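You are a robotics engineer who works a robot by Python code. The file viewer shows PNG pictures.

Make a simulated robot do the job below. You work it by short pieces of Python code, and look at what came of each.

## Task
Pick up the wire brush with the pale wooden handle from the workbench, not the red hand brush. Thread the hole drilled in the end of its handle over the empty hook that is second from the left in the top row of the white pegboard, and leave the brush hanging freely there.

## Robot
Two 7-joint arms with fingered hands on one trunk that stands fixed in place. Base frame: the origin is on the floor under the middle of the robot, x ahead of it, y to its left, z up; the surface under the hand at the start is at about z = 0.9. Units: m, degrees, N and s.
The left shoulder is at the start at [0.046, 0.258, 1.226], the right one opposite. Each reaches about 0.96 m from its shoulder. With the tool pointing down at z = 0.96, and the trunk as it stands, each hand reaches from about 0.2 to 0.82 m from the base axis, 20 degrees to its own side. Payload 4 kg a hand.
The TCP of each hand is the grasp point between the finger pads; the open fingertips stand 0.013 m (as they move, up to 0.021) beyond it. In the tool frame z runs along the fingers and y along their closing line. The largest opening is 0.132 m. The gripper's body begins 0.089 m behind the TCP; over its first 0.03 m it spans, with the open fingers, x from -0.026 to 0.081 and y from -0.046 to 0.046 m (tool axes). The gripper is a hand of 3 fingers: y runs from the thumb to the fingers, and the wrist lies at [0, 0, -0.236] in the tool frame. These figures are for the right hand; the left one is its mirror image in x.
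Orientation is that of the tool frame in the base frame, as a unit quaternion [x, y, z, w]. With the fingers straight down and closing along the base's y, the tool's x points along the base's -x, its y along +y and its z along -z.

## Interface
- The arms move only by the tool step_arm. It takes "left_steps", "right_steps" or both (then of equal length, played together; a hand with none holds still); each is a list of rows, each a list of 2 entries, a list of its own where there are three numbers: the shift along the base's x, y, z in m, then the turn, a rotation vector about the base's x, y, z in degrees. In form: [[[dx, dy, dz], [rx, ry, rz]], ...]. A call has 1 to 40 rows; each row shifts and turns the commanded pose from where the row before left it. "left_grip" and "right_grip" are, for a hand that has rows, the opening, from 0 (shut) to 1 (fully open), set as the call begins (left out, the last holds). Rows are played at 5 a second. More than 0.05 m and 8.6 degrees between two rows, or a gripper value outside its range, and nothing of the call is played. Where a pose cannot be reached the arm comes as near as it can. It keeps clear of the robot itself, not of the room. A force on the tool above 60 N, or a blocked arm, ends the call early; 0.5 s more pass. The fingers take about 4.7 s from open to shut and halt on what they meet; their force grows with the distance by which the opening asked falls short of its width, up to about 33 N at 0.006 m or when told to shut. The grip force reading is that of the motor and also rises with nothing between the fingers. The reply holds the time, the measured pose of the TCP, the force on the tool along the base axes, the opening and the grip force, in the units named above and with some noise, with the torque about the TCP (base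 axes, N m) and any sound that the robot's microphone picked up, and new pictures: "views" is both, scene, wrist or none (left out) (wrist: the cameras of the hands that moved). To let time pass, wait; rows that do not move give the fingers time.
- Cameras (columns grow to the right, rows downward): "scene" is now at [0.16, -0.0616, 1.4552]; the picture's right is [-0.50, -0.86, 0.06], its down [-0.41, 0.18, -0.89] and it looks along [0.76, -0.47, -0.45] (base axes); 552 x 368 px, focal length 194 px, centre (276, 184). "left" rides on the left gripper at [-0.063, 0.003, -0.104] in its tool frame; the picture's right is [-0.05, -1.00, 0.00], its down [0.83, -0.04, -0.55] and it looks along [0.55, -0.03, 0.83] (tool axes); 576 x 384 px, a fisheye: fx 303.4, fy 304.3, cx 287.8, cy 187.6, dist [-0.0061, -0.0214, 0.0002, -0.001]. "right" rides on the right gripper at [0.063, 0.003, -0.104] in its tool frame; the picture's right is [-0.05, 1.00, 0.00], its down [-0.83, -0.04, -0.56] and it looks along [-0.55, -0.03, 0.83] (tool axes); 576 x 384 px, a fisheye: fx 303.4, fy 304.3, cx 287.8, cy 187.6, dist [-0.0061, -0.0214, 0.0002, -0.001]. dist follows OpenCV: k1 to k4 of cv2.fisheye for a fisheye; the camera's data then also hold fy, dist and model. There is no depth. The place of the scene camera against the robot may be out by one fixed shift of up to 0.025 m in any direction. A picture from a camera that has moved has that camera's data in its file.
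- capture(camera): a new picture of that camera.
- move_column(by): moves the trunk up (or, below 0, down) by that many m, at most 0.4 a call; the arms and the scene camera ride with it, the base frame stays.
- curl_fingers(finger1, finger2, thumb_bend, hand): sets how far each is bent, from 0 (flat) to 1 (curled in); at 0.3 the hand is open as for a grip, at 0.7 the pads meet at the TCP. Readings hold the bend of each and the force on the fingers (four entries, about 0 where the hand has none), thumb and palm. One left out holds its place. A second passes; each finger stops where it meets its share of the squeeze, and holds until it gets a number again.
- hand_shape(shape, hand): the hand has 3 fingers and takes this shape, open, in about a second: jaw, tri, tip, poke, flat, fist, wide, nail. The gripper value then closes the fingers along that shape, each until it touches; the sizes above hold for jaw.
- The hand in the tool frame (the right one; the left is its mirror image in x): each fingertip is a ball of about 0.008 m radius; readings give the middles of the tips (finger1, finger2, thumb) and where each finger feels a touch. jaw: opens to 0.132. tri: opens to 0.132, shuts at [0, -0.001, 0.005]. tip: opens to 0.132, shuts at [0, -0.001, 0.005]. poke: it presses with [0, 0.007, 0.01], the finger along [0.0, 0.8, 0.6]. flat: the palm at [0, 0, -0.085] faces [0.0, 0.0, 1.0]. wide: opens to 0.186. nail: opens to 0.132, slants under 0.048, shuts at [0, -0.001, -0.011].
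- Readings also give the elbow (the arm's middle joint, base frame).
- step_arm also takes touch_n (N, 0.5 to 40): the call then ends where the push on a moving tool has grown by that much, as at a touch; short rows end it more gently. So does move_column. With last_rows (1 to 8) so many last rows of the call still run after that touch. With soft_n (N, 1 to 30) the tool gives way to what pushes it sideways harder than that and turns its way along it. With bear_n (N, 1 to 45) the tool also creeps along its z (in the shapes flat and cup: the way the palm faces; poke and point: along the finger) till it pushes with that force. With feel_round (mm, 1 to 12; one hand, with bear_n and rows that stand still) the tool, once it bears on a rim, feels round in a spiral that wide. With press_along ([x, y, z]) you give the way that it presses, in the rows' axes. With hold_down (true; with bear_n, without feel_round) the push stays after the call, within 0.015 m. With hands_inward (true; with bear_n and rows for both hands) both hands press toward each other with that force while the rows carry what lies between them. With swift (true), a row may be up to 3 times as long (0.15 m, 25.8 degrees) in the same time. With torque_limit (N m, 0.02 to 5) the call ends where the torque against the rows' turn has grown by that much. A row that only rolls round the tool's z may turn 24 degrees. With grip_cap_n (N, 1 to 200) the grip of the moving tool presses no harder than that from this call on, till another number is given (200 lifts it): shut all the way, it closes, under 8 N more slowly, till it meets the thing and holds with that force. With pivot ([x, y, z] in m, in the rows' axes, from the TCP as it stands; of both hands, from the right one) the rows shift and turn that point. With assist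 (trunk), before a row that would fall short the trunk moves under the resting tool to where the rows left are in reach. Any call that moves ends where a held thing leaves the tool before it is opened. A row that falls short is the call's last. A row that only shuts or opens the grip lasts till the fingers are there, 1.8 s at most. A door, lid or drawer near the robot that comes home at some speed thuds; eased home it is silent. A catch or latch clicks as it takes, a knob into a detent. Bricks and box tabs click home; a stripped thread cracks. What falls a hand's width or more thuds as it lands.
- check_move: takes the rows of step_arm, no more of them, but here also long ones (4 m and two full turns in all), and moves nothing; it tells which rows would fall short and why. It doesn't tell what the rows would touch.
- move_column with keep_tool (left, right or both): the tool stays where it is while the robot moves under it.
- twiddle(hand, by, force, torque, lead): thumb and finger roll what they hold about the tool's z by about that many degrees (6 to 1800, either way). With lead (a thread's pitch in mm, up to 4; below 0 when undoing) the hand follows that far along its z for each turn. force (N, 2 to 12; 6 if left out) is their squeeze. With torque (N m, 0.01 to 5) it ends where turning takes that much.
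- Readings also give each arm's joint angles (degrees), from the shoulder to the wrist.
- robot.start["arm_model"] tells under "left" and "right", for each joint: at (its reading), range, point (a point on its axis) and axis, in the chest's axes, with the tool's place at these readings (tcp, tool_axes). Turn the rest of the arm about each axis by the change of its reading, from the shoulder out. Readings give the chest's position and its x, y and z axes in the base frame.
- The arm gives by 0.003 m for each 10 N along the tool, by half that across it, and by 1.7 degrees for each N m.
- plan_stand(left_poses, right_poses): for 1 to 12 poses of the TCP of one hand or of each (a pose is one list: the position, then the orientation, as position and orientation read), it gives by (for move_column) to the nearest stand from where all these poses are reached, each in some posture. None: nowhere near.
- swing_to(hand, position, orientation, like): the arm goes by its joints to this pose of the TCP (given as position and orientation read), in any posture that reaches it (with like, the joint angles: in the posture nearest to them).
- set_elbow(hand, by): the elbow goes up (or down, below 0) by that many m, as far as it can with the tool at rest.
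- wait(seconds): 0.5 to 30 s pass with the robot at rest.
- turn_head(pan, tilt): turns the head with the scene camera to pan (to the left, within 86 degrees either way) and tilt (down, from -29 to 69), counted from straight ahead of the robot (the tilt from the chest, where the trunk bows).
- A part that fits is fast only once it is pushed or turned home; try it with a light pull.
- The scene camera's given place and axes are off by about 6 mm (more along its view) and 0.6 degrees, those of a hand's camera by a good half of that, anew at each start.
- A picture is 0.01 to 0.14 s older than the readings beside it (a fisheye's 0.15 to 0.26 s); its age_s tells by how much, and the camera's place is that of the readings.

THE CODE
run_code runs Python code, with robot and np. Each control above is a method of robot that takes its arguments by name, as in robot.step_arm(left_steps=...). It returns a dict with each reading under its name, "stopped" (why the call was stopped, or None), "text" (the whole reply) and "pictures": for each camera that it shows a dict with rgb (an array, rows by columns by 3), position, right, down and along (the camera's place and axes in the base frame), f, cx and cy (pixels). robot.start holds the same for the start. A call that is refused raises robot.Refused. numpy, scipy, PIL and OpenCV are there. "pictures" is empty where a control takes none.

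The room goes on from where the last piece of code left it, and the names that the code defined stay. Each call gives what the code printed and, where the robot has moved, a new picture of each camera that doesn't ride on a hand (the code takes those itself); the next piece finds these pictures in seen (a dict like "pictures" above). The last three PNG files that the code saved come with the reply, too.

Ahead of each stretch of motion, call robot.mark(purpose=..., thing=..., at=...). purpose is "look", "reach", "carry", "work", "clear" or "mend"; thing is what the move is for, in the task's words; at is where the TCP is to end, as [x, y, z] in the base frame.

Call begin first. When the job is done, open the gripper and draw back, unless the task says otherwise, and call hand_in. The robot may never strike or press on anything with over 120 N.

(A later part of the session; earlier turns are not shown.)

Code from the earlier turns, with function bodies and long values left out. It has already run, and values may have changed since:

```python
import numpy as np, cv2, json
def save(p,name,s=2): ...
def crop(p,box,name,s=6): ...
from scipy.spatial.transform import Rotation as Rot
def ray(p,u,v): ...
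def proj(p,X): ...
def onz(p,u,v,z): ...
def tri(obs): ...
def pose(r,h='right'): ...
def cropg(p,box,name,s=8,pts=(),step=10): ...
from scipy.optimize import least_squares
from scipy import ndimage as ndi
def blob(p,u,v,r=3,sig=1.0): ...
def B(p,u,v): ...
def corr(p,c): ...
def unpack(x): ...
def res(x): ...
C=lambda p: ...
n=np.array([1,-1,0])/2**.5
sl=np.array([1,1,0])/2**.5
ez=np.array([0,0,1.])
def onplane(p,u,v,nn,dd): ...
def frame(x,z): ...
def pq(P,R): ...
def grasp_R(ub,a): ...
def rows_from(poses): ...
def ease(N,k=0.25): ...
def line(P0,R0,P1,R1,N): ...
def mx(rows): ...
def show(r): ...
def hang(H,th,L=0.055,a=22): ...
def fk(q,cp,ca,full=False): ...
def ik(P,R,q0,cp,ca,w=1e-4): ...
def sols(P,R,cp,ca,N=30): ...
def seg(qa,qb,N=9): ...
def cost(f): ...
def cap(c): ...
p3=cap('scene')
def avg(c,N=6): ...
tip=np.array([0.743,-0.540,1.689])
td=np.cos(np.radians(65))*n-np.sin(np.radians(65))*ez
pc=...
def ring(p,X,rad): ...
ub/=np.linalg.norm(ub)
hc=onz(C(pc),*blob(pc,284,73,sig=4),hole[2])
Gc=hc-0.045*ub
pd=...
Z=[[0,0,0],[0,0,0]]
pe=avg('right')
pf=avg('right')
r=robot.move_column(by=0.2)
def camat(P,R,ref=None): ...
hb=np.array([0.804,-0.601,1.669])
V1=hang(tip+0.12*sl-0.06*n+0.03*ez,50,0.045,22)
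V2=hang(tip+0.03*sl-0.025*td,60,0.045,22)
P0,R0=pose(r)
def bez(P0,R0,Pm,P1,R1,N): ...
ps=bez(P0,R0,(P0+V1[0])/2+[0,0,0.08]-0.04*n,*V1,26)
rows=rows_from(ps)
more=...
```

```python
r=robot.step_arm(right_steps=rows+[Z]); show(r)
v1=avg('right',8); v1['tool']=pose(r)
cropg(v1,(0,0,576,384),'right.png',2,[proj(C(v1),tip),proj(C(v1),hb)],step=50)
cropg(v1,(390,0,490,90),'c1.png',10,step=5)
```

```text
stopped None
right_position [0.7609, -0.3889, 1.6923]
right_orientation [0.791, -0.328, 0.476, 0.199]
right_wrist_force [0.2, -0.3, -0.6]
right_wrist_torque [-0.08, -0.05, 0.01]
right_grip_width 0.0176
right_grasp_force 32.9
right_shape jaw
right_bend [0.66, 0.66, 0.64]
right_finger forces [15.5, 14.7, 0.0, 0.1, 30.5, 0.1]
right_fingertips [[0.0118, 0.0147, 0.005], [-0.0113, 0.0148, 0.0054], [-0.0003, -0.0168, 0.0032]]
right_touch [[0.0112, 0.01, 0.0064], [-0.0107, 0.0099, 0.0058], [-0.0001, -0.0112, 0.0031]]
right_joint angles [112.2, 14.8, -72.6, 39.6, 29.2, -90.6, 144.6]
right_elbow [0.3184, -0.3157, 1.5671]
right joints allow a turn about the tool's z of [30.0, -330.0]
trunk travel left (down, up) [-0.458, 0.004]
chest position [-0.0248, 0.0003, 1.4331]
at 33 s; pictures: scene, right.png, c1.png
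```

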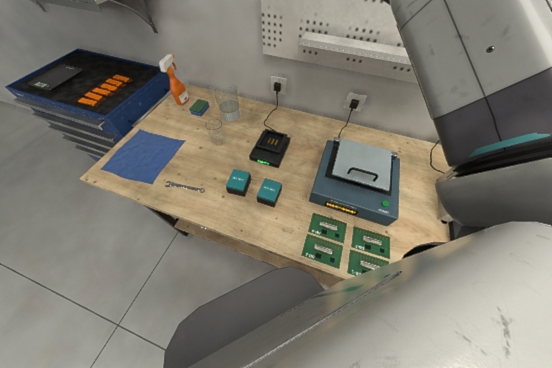

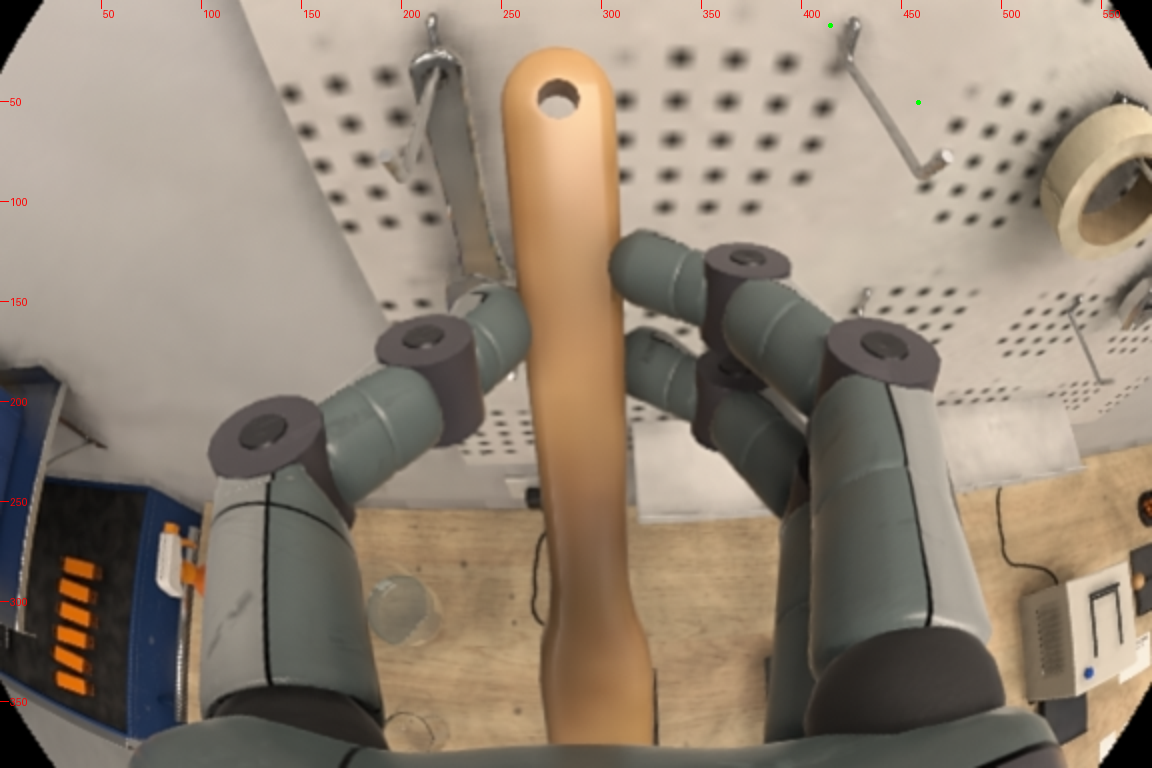

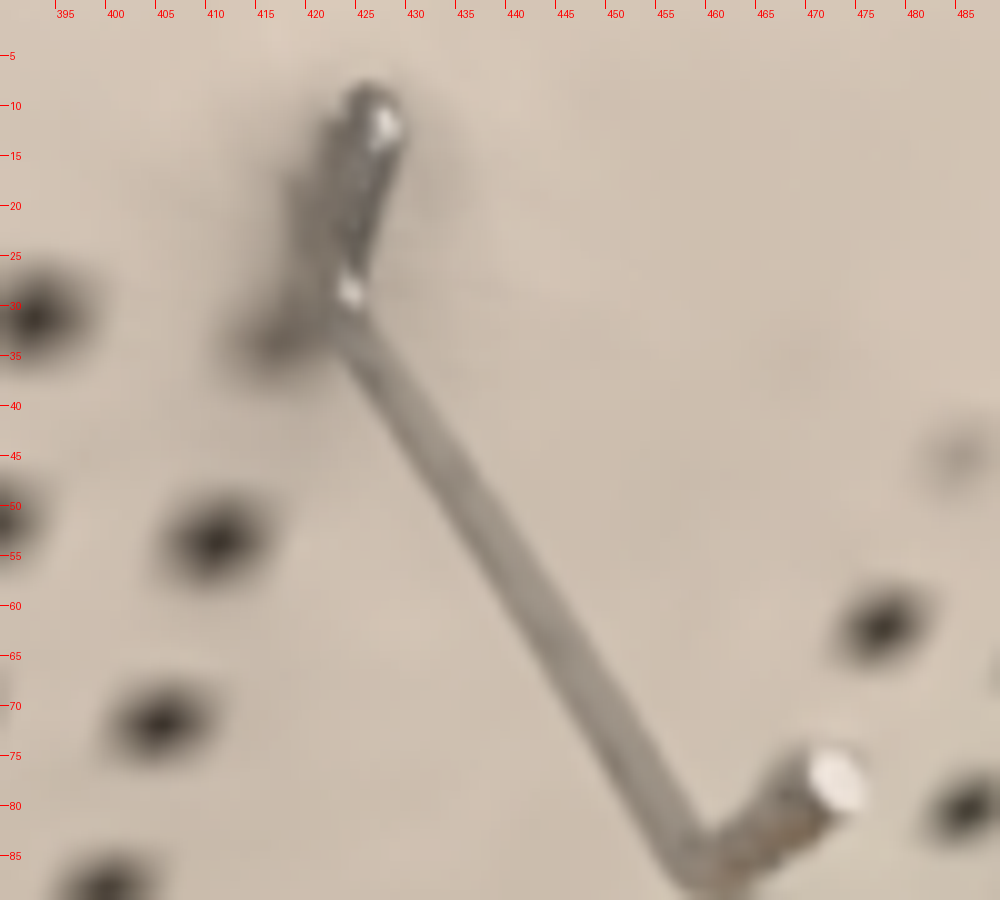

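```python
cropg(v1,(445,60,495,100),'c1.png',20,step=5)
cropg(v1,(175,55,235,100),'c2.png',16,step=5)
# pegboard holes
hs={(0,0):(340,29),(1,0):(367,30),(2,0):(393,31),(-1,1):(313,50),(0,1):(339,51),(1,1):(364,51),(2,1):(388,52),(3,1):(411,53),(-1,2):(313,70),(0,2):(337,70),(1,2):(360,70),(2,2):(384,71),(3,2):(406,72),(0,3):(335,88),(1,3):(357,88),(2,3):(379,88),(3,3):(400,89),(0,4):(333,104),(1,4):(354,104),(2,4):(375,104)}
hs={k:blob(v1,*v,sig=2.5) for k,v in hs.items()}
def gridfit(p,hs,pitch):
    def f(x):
        e=np.array([-np.cos(x[3]),-np.sin(x[3]),0]); return np.concatenate([proj(p,x[:3]+pitch*(k[0]*e-k[1]*ez))-v for k,v in hs.items()])
    s=least_squares(f,[0.85,-0.54,1.65,0.785]); return s.x,s.x[:3]@n,np.degrees(s.x[3]),np.abs(s.fun).max()
print(gridfit(C(v1),hs,0.0254))
hs3={(0,0):(254,146),(1,0):(260,146.7),(2,0):(266,147),(-1,1):(248,152),(3,1):(271.5,153.3),(-1,3):(247,163.7),(3,3):(270.7,165.3),(0,4):(252.3,170),(2,4):(264,171)}
hs3={k:blob(p3,*v,r=2) for k,v in hs3.items()}
print(gridfit(C(p3),hs3,0.0254))
for nm,a_,b_ in [('tip',(473.3,77.5),(270.7,134.3)),('bend',(460.5,86.5),(270.5,139.5)),('base',(424.3,31.5),(272.7,145))]:
    X,e=tri([(C(v1),)+a_,(C(p3),)+b_]); print(nm,X,e,X@n,X@sl)
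```

```text
(array([ 0.8495, -0.5463,  1.6479,  0.7841]), np.float64(0.9869599470915315), np.float64(44.928282680720606), np.float64(0.23561591505261958))
(array([ 0.8726, -0.5559,  1.6614,  0.7957]), np.float64(1.0100831129590173), np.float64(45.590268221502214), np.float64(0.06041576394341064))
tip [ 0.7248 -0.5251  1.6849] [array([-0.3,  0.1]), array([ 0.1, -0. ])] 0.8838098380391997 0.14114957634868783
bend [ 0.7304 -0.5305  1.6682] [array([-0.5,  0.2]), array([ 0.1, -0.1])] 0.8916319397573932 0.14134317988826015
base [ 0.7845 -0.5847  1.6636] [array([ 0.5, -0.2]), array([-0.1,  0.1])] 0.9682009010983889 0.1412869352316296
at 33 s; pictures: c1.png, c2.png
```

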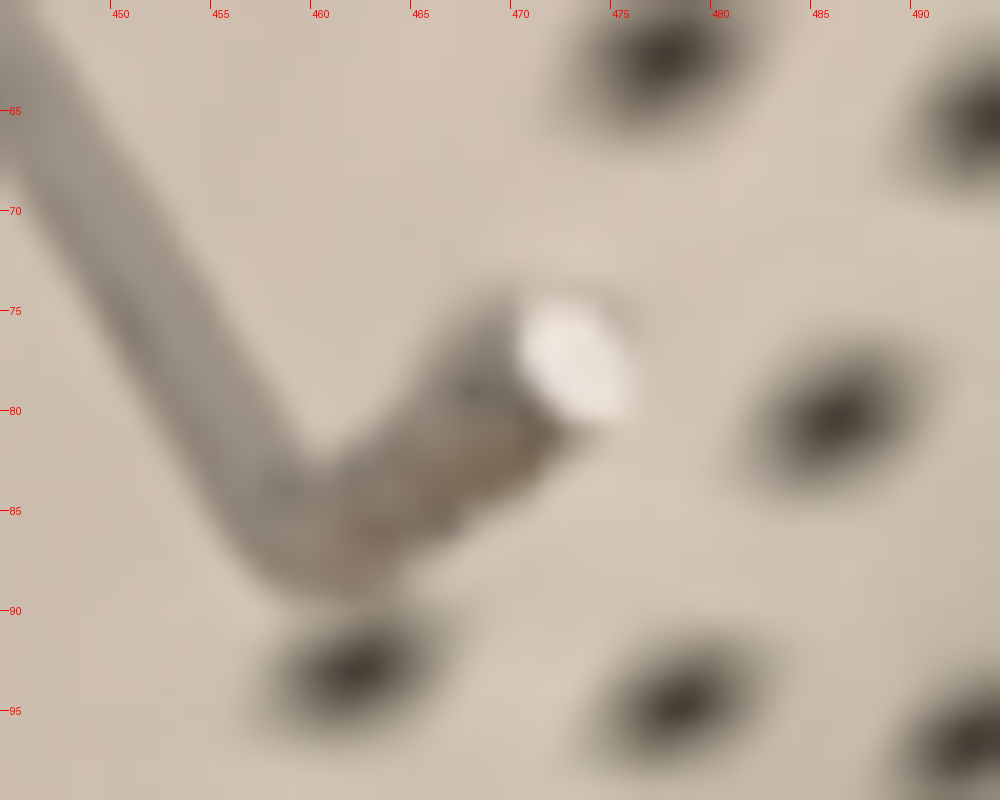

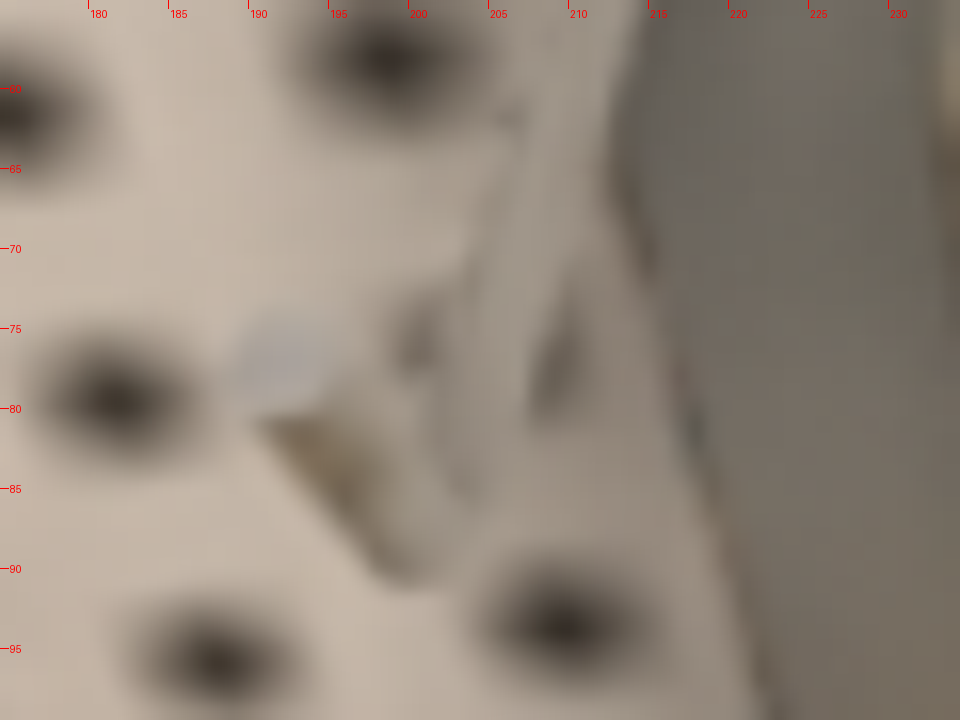

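```python
tip=np.array([0.7255,-0.5265,1.684])
V2=hang(tip+0.033*sl-0.028*td,62,0.045,22)
print(V2[0],proj(camat(*V2),tip))
P0,R0=pose(r); rows=rows_from(line(P0,R0,*V2,9))
r=robot.step_arm(right_steps=rows+[Z]); show(r)
v2=avg('right',8); v2['tool']=pose(r)
cropg(v2,(0,0,576,384),'right.png',2,[proj(C(v2),tip)],step=50)
cropg(v2,(245,0,385,100),'c1.png',9,step=5)
```

```text
[ 0.7124 -0.4667  1.6883] [351.055  73.363]
stopped None
right_position [0.7119, -0.4661, 1.688]
right_orientation [0.838, -0.346, 0.391, 0.161]
right_wrist_force [0.5, -0.1, -1.0]
right_wrist_torque [-0.09, -0.09, -0.01]
right_grip_width 0.0176
right_grasp_force 33.1
right_shape jaw
right_bend [0.66, 0.66, 0.64]
right_finger forces [15.8, 14.7, 0.1, 0.0, 30.4, 0.1]
right_fingertips [[0.0118, 0.0147, 0.005], [-0.0113, 0.0148, 0.0054], [-0.0003, -0.0168, 0.0032]]
right_touch [[0.0112, 0.0094, 0.0059], [-0.0103, 0.0104, 0.0056], [0.0005, -0.0113, 0.0037]]
right_joint angles [114.7, 22.2, -67.2, 41.1, 36.5, -98.4, 136.3]
right_elbow [0.3028, -0.3594, 1.5773]
right joints allow a turn about the tool's z of [40.0, -310.0]
trunk travel left (down, up) [-0.458, 0.004]
chest position [-0.0254, -0.0003, 1.4317]
at 35 s; pictures: scene, right.png, c1.png
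```

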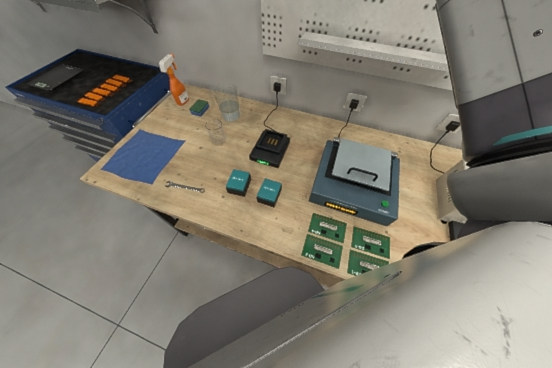

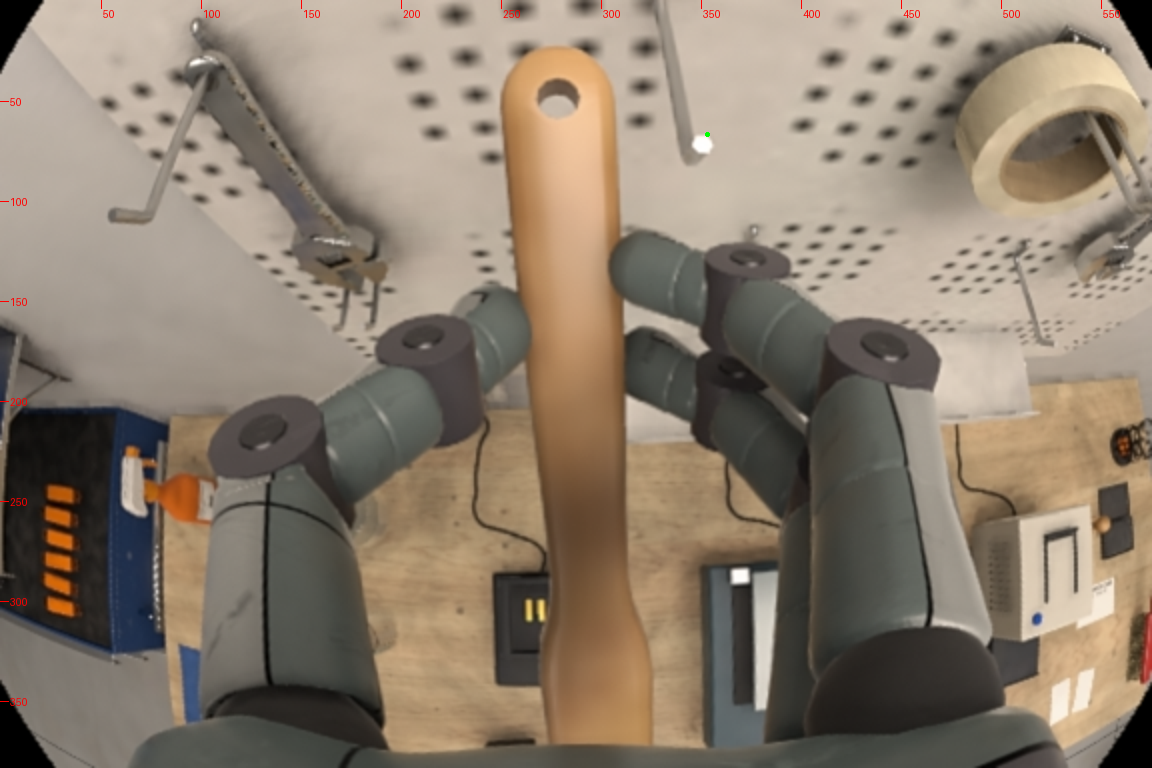

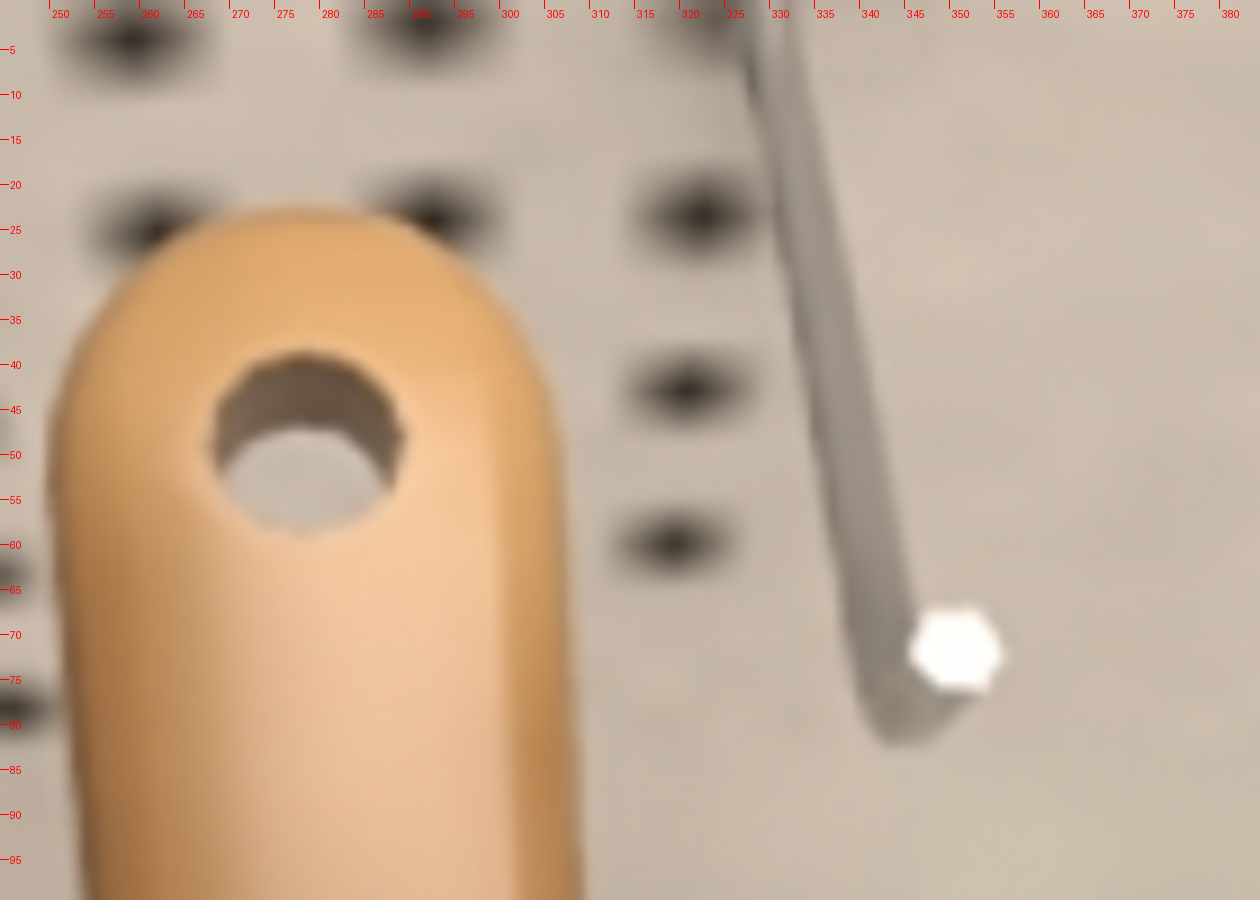

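```python
def dpose(q,x):
    q=dict(q); q['position']=q['position']+x[:3]; M=Rot.from_rotvec(x[3:6]).as_matrix()
    for k in ('right','down','along'): q[k]=M@q[k]
    return q
def gp(g,k): return g[:3]+g[3]*(-k[0]*np.array([np.cos(g[4]),np.sin(g[4]),0]))-g[5]*k[1]*ez
def detect(p,q,g,tol=4):
    im=p['rgb'].astype(float); gr=im.mean(2); out={}
    sat=(im[...,0]-im[...,2])/(im.sum(2)+1)
    for i in range(-7,22):
        for j in range(-5,12):
            X=gp(g,(i,j)); u,v=proj(q,X)
            if not(25<u<550 and 12<v<360): continue
            du=np.linalg.norm(proj(q,gp(g,(i+1,j)))-[u,v]); dv=np.linalg.norm(proj(q,gp(g,(i,j+1)))-[u,v])
            if min(du,dv)<8: continue
            try: b=np.array(blob(p,u,v,r=tol,sig=min(du,dv)/8))
            except Exception: continue
            if not np.all(np.isfinite(b)) or np.linalg.norm(b-[u,v])>tol: continue
            rp=np.array([proj(q,gp(g,(i+0.45*np.cos(t),j+0.45*np.sin(t)))) for t in np.linspace(0,6.28,17)[:-1]])+b-[u,v]
            if rp[:,1].min()<0: continue
            rv=ndi.map_coordinates(gr,rp.T[::-1],order=1); rs=ndi.map_coordinates(sat,rp.T[::-1],order=1); cv=ndi.map_coordinates(gr,b[::-1,None],order=1)[0]
            if cv<0.5*rv.mean() and rv.min()>0.88*rv.mean() and rs.max()<0.1: out[(i,j)]=b
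    return out
gx=gridfit(C(v1),hs,0.025)[0]; g=np.r_[gx[:3],0.025,gx[3],0.025]
d1=detect(v1,C(v1),g); d2=detect(v2,C(v2),g,6); print(len(d1),len(d2))
obsT={'tip':[(473.1,77.5),(350.7,71.8)],'bend':[(460.3,86.6),(344.3,78.3)],'tip1':[(192.3,77.3),(56.3,107)]}
def f(x):
    g=x[:6]; qs=[dpose(C(v1),x[6:12]),dpose(C(v2),x[12:18])]; out=[x[6:18]/np.tile([.001]*3+[.004]*3,2)]
    for q,d in zip(qs,(d1,d2)):
        for k,b in d.items(): out.append((proj(q,gp(g,k))-b)/0.25)
    for X,o in zip(x[18:].reshape(-1,3),obsT.values()):
        for q,uv in zip(qs,o): out.append((proj(q,X)-uv)/0.5)
    return np.concatenate(out)
s2=least_squares(f,np.r_[g,np.zeros(12),tip,tip-0.015*ez,tip+0.18*sl],loss='soft_l1'); x=s2.x
g=x[:6]; print(g,g[:3]@n,np.degrees(g[4]),g[3]*1000,g[5]*1000); print(x[6:12],x[12:18]); print(np.std(s2.fun),np.round(s2.fun[-12:],1))
for nm,X in zip(obsT,x[18:].reshape(-1,3)): print(nm,X,X@n,X@sl)
q1,q2=dpose(C(v1),x[6:12]),dpose(C(v2),x[12:18])
tip,bend=x[18:21],x[21:24]
b2=onplane(q1,460.3,86.6,sl,tip@sl); base=onplane(q1,424.3,31.5,sl,tip@sl); print(b2,b2@n,base,base@n)
for A_,B_ in ((tip,bend),(tip,b2),(b2,base)): d=B_-A_; print(np.linalg.norm(d),np.degrees(np.arctan2(-d[2],d@n)))
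print('wire',9.6/304*np.linalg.norm(tip-q2['position']))
cropg(v2,(45,80,105,120),'c1.png',16,step=5)
```

```text
24 27
[ 0.8456 -0.5445  1.6526  0.0256  0.7653  0.0255] 0.9829570830700863 43.849800756636704 25.570133180559555 25.52191462539048
[-0.0047  0.0003  0.0038  0.0018 -0.001   0.003 ] [ 0.0047 -0.0003 -0.0038 -0.0134 -0.0001 -0.028 ]
4.6830282700495305 [-0.6 -6.3  0.4  1.  -0.6 -6.4  0.4  1.1  0.3  0.7 -0.5 -0.6]
tip [ 0.7211 -0.5145  1.6969] 0.8736801152235866 0.14608369595803722
bend [ 0.7266 -0.521   1.6804] 0.8821754366164647 0.14538161418496262
tip1 [ 0.8579 -0.4026  1.6787] 0.89133246345361 0.3219334943863263
[ 0.7252 -0.5186  1.6799] 0.8795112084502078 [ 0.777  -0.5704  1.6741] 0.9528179620579942
0.018562803206806148 62.743122536039856
0.01797547274612288 71.07127775461636
0.07352907566298175 4.456653192167874
wire 0.004293672740830178
at 35 s; pictures: c1.png
```

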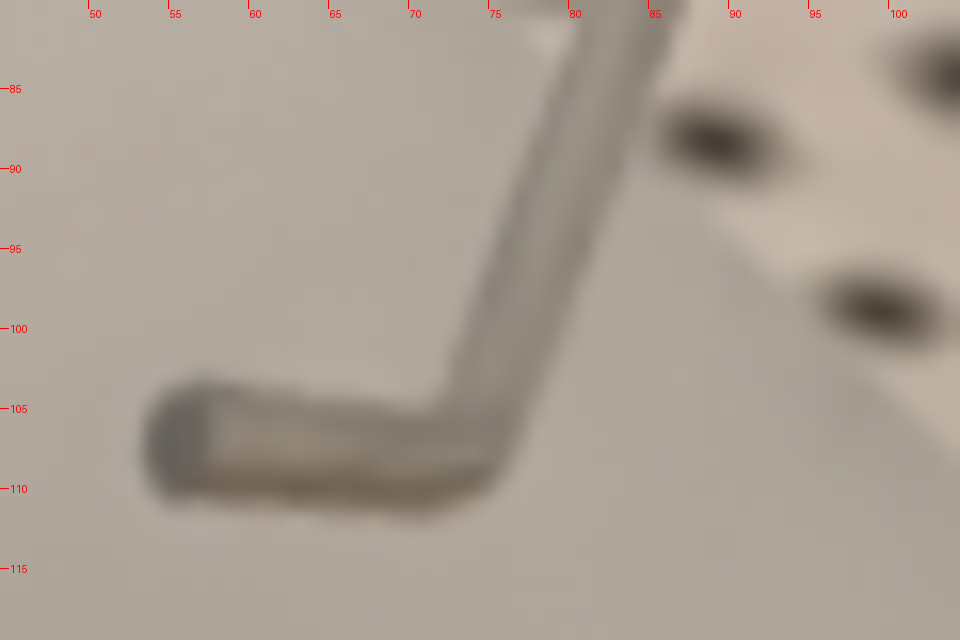

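```python
for nm,o in obsT.items():
    X,e=tri([(C(v1),)+o[0],(C(v2),)+o[1]]); print(nm,X,X@n,X@sl,e)
def blobs(p):
    im=p['rgb'].astype(float); gr=im.mean(2); sat=(im[...,0]-im[...,2])/(im.sum(2)+1)
    d=ndi.gaussian_filter(gr,6)-ndi.gaussian_filter(gr,2); m=(d==ndi.maximum_filter(d,7))&(d>25); out=[]
    for v,u in zip(*np.nonzero(m)):
        if not(20<u<555 and 9<v<200): continue
        t=np.linspace(0,6.28,17)[:-1]; rp=np.array([v+8*np.sin(t),u+10*np.cos(t)])
        rv=ndi.map_coordinates(gr,rp,order=1); rs=ndi.map_coordinates(sat,rp,order=1)
        if rv.min()>0.8*rv.mean() and rs.max()<0.1 and gr[v,u]<0.55*rv.mean() and rv.mean()>120: out.append(blob(p,u,v,r=1,sig=2))
    return np.array(out)
def match(qa,ba,qb,bb,D,tol=0.004):
    A_=np.array([onplane(qa,*b,n,D) for b in ba]);B_=np.array([onplane(qb,*b,n,D) for b in bb])
    dd=np.linalg.norm(A_[:,None]-B_[None],axis=2); return [(i,dd[i].argmin(),dd[i].min()) for i in range(len(ba)) if dd[i].min()<tol]
b1,b2=blobs(v1),blobs(v2); print(len(b1),len(b2))
for D in np.arange(0.96,1.0,0.004):
    m=match(C(v1),b1,C(v2),b2,D); print(round(D,3),len(m),np.mean([k[2] for k in m]) if m else 0)
```

```text
tip [ 0.7239 -0.5212  1.6871] 0.8804752953809507 0.1433314904737759 [array([0.4, 0.9]), array([-0.6, -1.2])]
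bend [ 0.7295 -0.5265  1.6708] 0.8881224562889694 0.14347774621401932 [array([0.4, 0.7]), array([-0.5, -0.9])]
tip1 [ 0.8468 -0.3973  1.6872] 0.8797384547136614 0.3178803404749731 [array([0.5, 1. ]), array([-0.5, -0.8])]
43 30
0.96 0 0
0.964 22 0.003462389077883307
0.968 22 0.0019794623837336173
0.972 21 0.002006928013620316
0.976 13 0.0023055779241541404
0.98 9 0.003136544392328886
0.984 3 0.00371470577726082
0.988 0 0
0.992 0 0
0.996 0 0
1.0 0 0
at 35 s; pictures: none, as the robot has not moved
```

```python
m=match(C(v1),b1,C(v2),b2,0.970)
def f(x):
    qs=[dpose(C(v1),x[2:8]),dpose(C(v2),x[8:14])]; out=[x[2:14]/np.tile([.001]*3+[.003]*3,2),[(x[1]-np.pi/4)/0.01]]
    nn=np.array([np.sin(x[1]),-np.cos(x[1]),0]); D=(x[0]*n+0.14*sl)@nn
    for i,j,_ in m: out.append((proj(qs[1],onplane(qs[0],*b1[i],nn,D))-b2[j])/0.3)
    for X,o in zip(x[14:].reshape(-1,3),obsT.values()):
        for q,uv in zip(qs,o): out.append((proj(q,X)-uv)/0.4)
    return np.concatenate(out)
s2=least_squares(f,np.r_[0.97,np.pi/4,np.zeros(12),tip,tip-0.015*ez,tip+0.18*sl],loss='soft_l1'); x=s2.x
print(x[0],np.degrees(x[1]),x[2:8],x[8:14],np.std(s2.fun),np.round(s2.fun[-12:],1))
for nm,X in zip(obsT,x[14:].reshape(-1,3)): print(nm,X,X@n,X@sl)
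q1,q2=dpose(C(v1),x[2:8]),dpose(C(v2),x[8:14]); tip,bend=x[14:17],x[17:20]
nn=np.array([np.sin(x[1]),-np.cos(x[1]),0]); Dn=(x[0]*n+0.14*sl)@nn
base=onplane(q1,424.3,31.5,sl,tip@sl); print(base,base@n)
t1=x[20:23]; bd1=onplane(q2,74,108.8,sl,t1@sl); bs1=onplane(q2,102,42,sl,t1@sl)
for A_,B_ in ((tip,bend),(bend,base),(t1,bd1),(bd1,bs1)): d=B_-A_; print(np.linalg.norm(d),np.degrees(np.arctan2(-d[2],d@n)))
print('wire',9.3/304*np.linalg.norm(tip-q2['position']), 7.6/304*np.linalg.norm(bend+0.01*n-q2['position']))
MAP=np.array([onplane(q1,*b,nn,Dn) for b in b1]+[onplane(q2,*b,nn,Dn) for b in b2])
# brush silhouettes before gripping and now
im=np.concatenate([pd['rgb'][0:375,240:340],pe['rgb'][0:375,240:340],v2['rgb'][0:375,240:340]],1)
cropg(dict(rgb=im),(0,0,300,375),'c1.png',4,step=10)
im=np.concatenate([pd['rgb'][30:70,262:302],v2['rgb'][30:70,262:302]],1)
cropg(dict(rgb=im),(0,0,80,40),'c2.png',18,step=2)
```

```text
0.9714849925016211 45.07656390861889 [-0.0007  0.0002 -0.0001 -0.0004  0.0001  0.0006] [ 0.0007 -0.0002  0.0001  0.0001 -0.0006 -0.0013] 0.28148031106711097 [ 0.1  0.2 -0.1 -0.2 -0.1 -0.2  0.1  0.1  0.1  0.2 -0.2 -0.2]
tip [ 0.7238 -0.5209  1.6876] 0.8801196344439967 0.14352148979032933
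bend [ 0.7293 -0.5262  1.6714] 0.8877987954300252 0.1436561849952845
tip1 [ 0.8475 -0.3975  1.6868] 0.8803797296288205 0.3181620739257029
[ 0.7831 -0.5801  1.6655] 0.9639121745898699
0.017949776841379977 64.67034265647206
0.07633558075792825 4.37156795487142
0.019194338528652877 66.16613296951303
0.06475286499919858 4.746142067653364
wire 0.004640920482390785 0.004374058981946926
at 35 s; pictures: c1.png, c2.png
```

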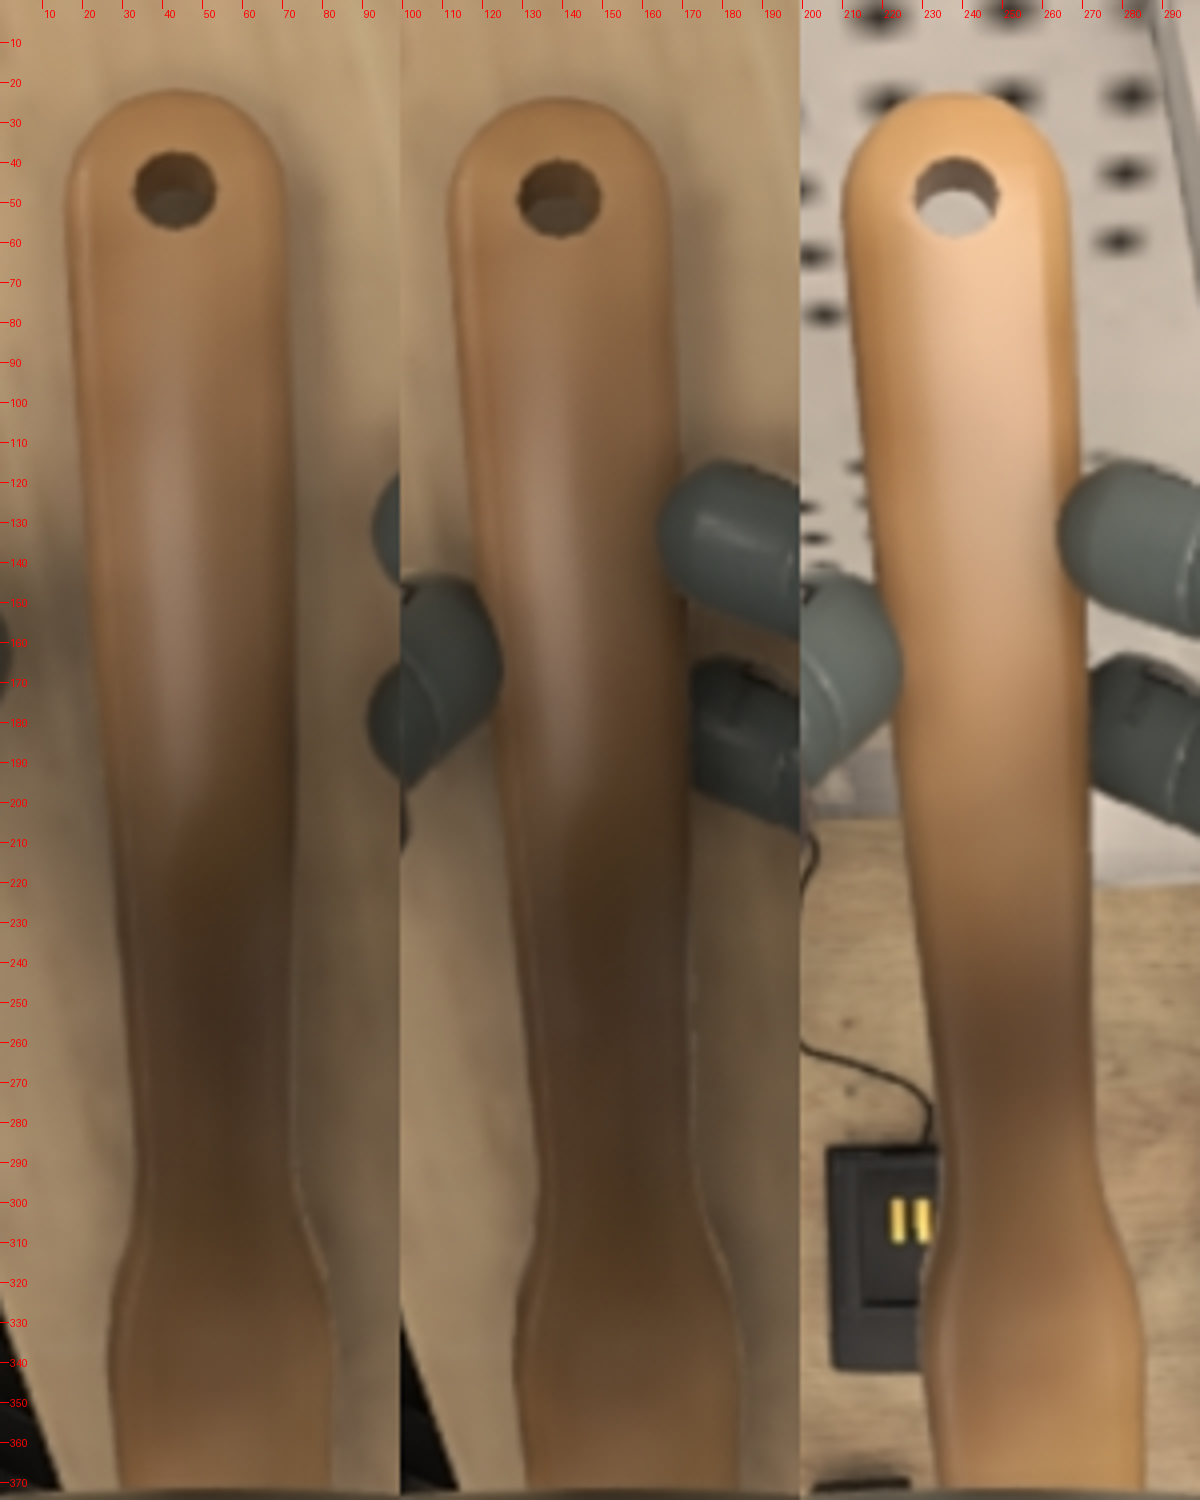

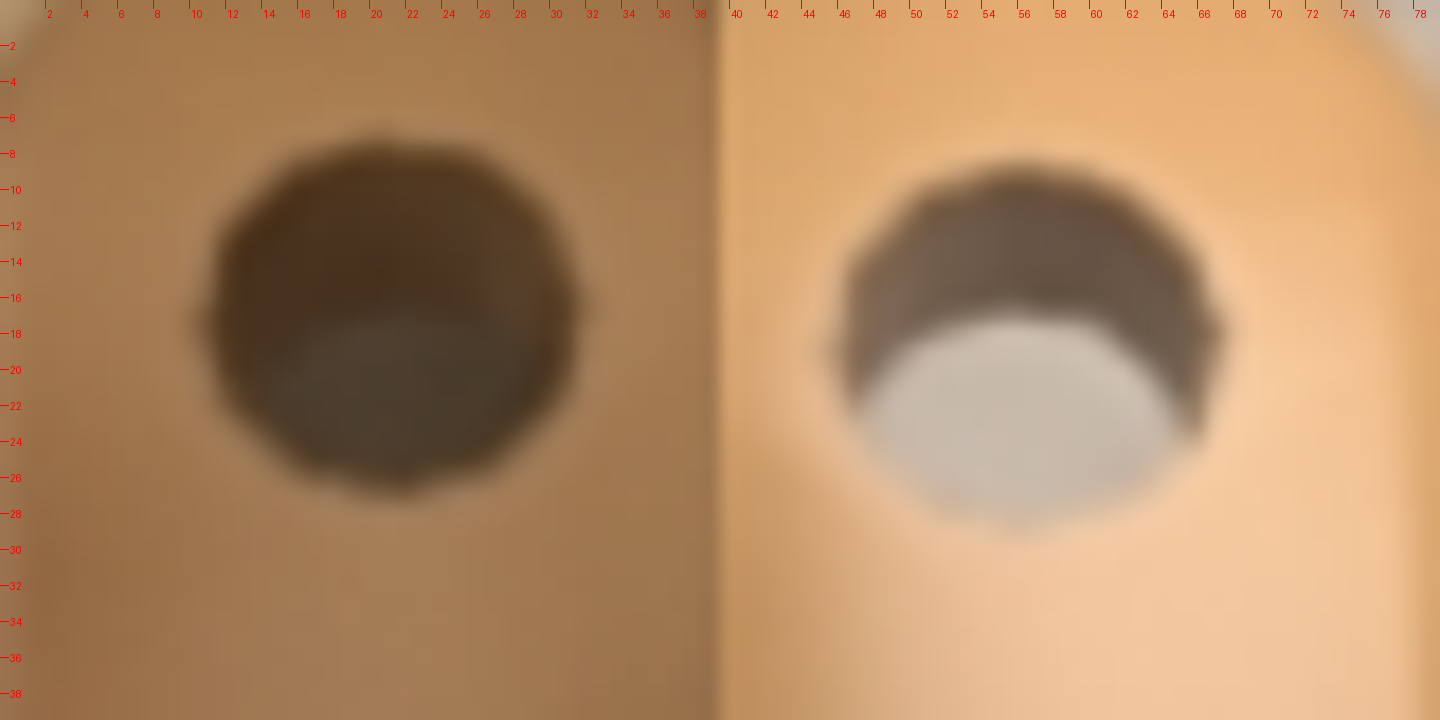

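```python
def Acam(q):
    A=np.array([q['right'],q['down'],q['along']]).T; U,_,Vt=np.linalg.svd(A); return U@Vt
ts=[];Rs=[]
for p in (pc,pd,pe,pf,v1,v2):
    q=C(p);P,R=p['tool']; ts.append(R.T@(q['position']-P)); Rs.append(R.T@Acam(q))
print(np.array(ts)); tC=np.mean(ts,0); RC=Rot.from_matrix(np.array(Rs)).mean().as_matrix()
QT=dict(C(v2)); QT['position']=tC; QT['right'],QT['down'],QT['along']=RC.T
def toolof(q):
    R=Acam(q)@RC.T; return q['position']-R@tC,R
qd=C(pd); Hn=onz(qd,283.3,47.2,0.9399); dist=np.linalg.norm(Hn-qd['position'])
for t in (0.011,0.012,0.013,0.014,0.015): print(t,proj(qd,Hn-t*ez),proj(qd,Hn-t*ez+0.00405*ub))
print(dist,np.linalg.norm(onz(qd,273,47.2,0.9399)-onz(qd,293.6,47.2,0.9399)),np.linalg.norm(onz(qd,283,37.3,0.9399)-onz(qd,283.6,57.1,0.9399)))
print('pc size',np.linalg.norm(onz(C(pc),277,73.3,0.9399)-onz(C(pc),291,73.3,0.9399)))
P,R=toolof(qd); print('before: hole',R.T@(Hn-P),'axis',R.T@-ez)
o,d=ray(QT,278.3,48.7); hn=o+d*dist*0.988
o,d=ray(QT,277.9,56.0)
for t in (0.012,0.013,0.014):
    w=hn-o; b_=w@d; lam=b_+np.sqrt(b_*b_-w@w+t*t); hf=o+lam*d; ax=(hf-hn)/t; print(t,hn,hf,ax,np.degrees(np.arctan2(-ax[0],ax[2])))
```

```text
[[ 0.0621  0.0018 -0.1087]
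 [ 0.0626  0.0025 -0.1103]
 [ 0.0625  0.0015 -0.1081]
 [ 0.0641  0.0021 -0.1076]
 [ 0.0637  0.0013 -0.1081]
 [ 0.0623  0.0011 -0.1092]]
0.011 [284.0172  54.2044] [283.7056  45.7897]
0.012 [284.0769  54.789 ] [283.7671  46.4259]
0.013 [284.1357  55.3656] [283.8277  47.0536]
0.014 [284.1937  55.9345] [283.8875  47.6729]
0.015 [284.251   56.4957] [283.9465  48.2841]
0.12802878260115189 0.008413087600317627 0.008799798509501673
pc size 0.008577169848115017
before: hole [ 0.0456 -0.0004  0.0182] axis [-0.4199  0.0001  0.9076]
0.012 [ 0.0453 -0.0024  0.0165] [ 0.0404 -0.0032  0.0275] [-0.4079 -0.059   0.9111] 24.119420582668887
0.013 [ 0.0453 -0.0024  0.0165] [ 0.0402 -0.0032  0.0285] [-0.3895 -0.0573  0.9193] 22.962016196436934
0.014 [ 0.0453 -0.0024  0.0165] [ 0.04   -0.0032  0.0295] [-0.3736 -0.0558  0.9259] 21.97465714588679
at 35 s; pictures: none, as the robot has not moved
```

```python
T=0.0127
o,d=ray(QT,277.9,56.0); w=hn-o; b_=w@d; hf=o+(b_+np.sqrt(b_*b_-w@w+T*T))*d; ax=(hf-hn)/T; hm=(hn+hf)/2
Bm=frame(np.array([0.92,-0.026,0.39]),ax)
def at(H,th):
    t=np.radians(th); R=frame(np.sin(t)*n+np.cos(t)*ez,np.cos(t)*n-np.sin(t)*ez)@Bm.T; return H-R@hm,R
def localize(p):
    q=C(p); b=blobs(p); A_=np.array([onplane(q,*k,nn,Dn) for k in b]); dd=np.linalg.norm(A_[:,None]-MAP[None],axis=2)
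    mm=[(b[i],MAP[dd[i]<0.007].mean(0)) for i in range(len(b)) if dd[i].min()<0.007]
    def f(x):
        qq=dpose(q,x); return np.concatenate([x/([.001]*3+[.002]*3)]+[(proj(qq,X)-uv)/0.3 for uv,X in mm])
    s=least_squares(f,np.zeros(6),loss='soft_l1'); print('loc',len(mm),s.x,np.std(s.fun)); return dpose(q,s.x)
def state(q):
    P,R=toolof(q); H=P+R@hm; a=R@ax; W=R@Bm
    print('hole-bend n,s,z mm',np.round(np.array([(H-bend)@n,(H-bend)@sl,H[2]-bend[2]])*1000,1),'theta',round(np.degrees(np.arctan2(-a[2],a@n)),1),'side',round(np.degrees(a@sl),1),'tip in hole frame mm',np.round(W.T@(tip-H)*1000,1))
    return P,R
P0,R0=state(q2)
A1=at(tip-(T/2+0.006)*td,63)
ps=bez(P0,R0,A1[0]-0.014*td,*A1,8); rows=rows_from(ps); print(mx(rows))
ck=robot.check_move(right_steps=rows)['text']; print(ck)
if 'every row' in ck:
    r=robot.step_arm(right_steps=rows+[Z,Z]); show(r)
    v3=avg('right',8); v3['tool']=pose(r); q3=localize(v3); state(q3)
    cropg(v3,(245,0,315,80),'c1.png',12,ring(q3,tip,0.0021)[::2],step=5)
```

```text
hole-bend n,s,z mm [-10.6  34.   34.9] theta 63.4 side 3.4 tip in hole frame mm [-6.7 35.  15.9]
(np.float64(0.007986371390208602), np.float64(0.5733330557720457))
every row is in reach
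right fingertips at the last pose, as now bent (base frame): [[0.684, -0.507, 1.687], [0.673, -0.496, 1.668], [0.701, -0.478, 1.678]]
stopped None
right_position [0.6875, -0.489, 1.6797]
right_orientation [0.831, -0.36, 0.38, 0.189]
right_wrist_force [-0.5, -0.4, -2.1]
right_mean force [-0.06, -0.44, -1.37]
right_wrist_torque [-0.07, -0.07, 0.0]
right_grip_width 0.0177
right_grasp_force 32.6
right_shape jaw
right_bend [0.66, 0.66, 0.64]
right_finger forces [15.5, 15.6, 0.1, 0.1, 31.0, 0.1]
right_fingertips [[0.0118, 0.0147, 0.005], [-0.0113, 0.0148, 0.0054], [-0.0003, -0.0168, 0.0032]]
right_touch [[0.011, 0.0096, 0.0059], [-0.0108, 0.01, 0.0056], [-0.0007, -0.0109, 0.0032]]
right_joint angles [112.4, 27.6, -66.1, 49.8, 33.9, -103.6, 137.6]
right_elbow [0.2969, -0.3918, 1.5641]
right joints allow a turn about the tool's z of [40.0, -320.0]
trunk travel left (down, up) [-0.458, 0.004]
chest position [-0.0254, -0.0003, 1.4317]
loc 33 [ 0.0008  0.0015  0.0003 -0.0019  0.0002  0.0004] 0.2929639699742552
hole-bend n,s,z mm [-12.2  -0.2  26.9] theta 63.2 side -0.1 tip in hole frame mm [-0.8 -0.1 11.5]
at 37 s; pictures: scene, c1.png
```

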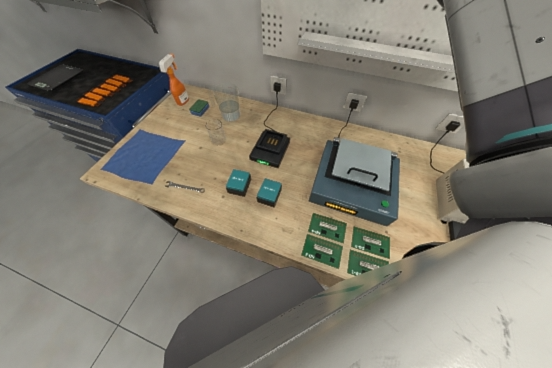

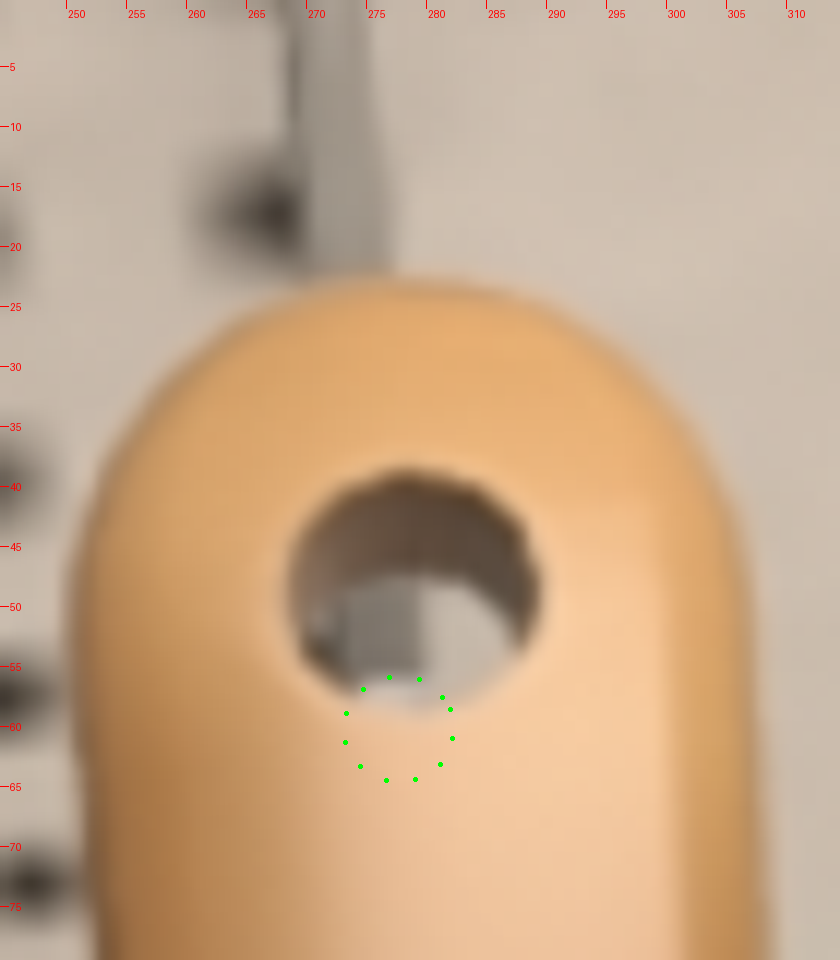

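```python
P0,R0=toolof(q3)
A2=at(tip-(T/2+0.001)*td,63); A3=at(bend-0.009*td,61)
ps=[(P0,R0)]+line(P0,R0,*A2,2)[1:]+line(*A2,*A3,6)[1:]; rows=rows_from(ps)
robot.mark(purpose="work",thing="thread the hole of the wire brush over the second hook",at=at(base-0.035*n,5)[0].tolist())
r=robot.step_arm(right_steps=rows+[Z,Z,Z],touch_n=3.5)
def brief(r): print(r['stopped'],r['right_position'],'F',r.get('right_mean force'),r['right_wrist_force'],'T',r['right_wrist_torque'],r['right_joint angles'],r['right_finger forces'])
def look(name='c1.png'):
    v=avg('right',6); q=localize(v); state(q); cropg(v,(235,0,325,100),name,9,ring(q,tip,0.0021)[::2],step=5); return v,q
brief(r); v4,q4=look()
```

```text
None [0.6939, -0.4955, 1.6591] F [0.56, -0.27, -0.64] [1.0, -0.2, -1.5] T [-0.06, -0.08, 0.02] [108.3, 31.3, -65.0, 56.8, 32.1, -102.5, 139.7] [15.4, 15.6, 0.0, 0.0, 31.0, 0.0]
loc 33 [-0.0004  0.0021  0.0003  0.0001 -0.0002  0.001 ] 0.34257311145939
hole-bend n,s,z mm [-4.3  0.2  8.9] theta 60.7 side 0.1 tip in hole frame mm [ 0.6  0.3 -8. ]
at 40 s; pictures: scene, c1.png
```

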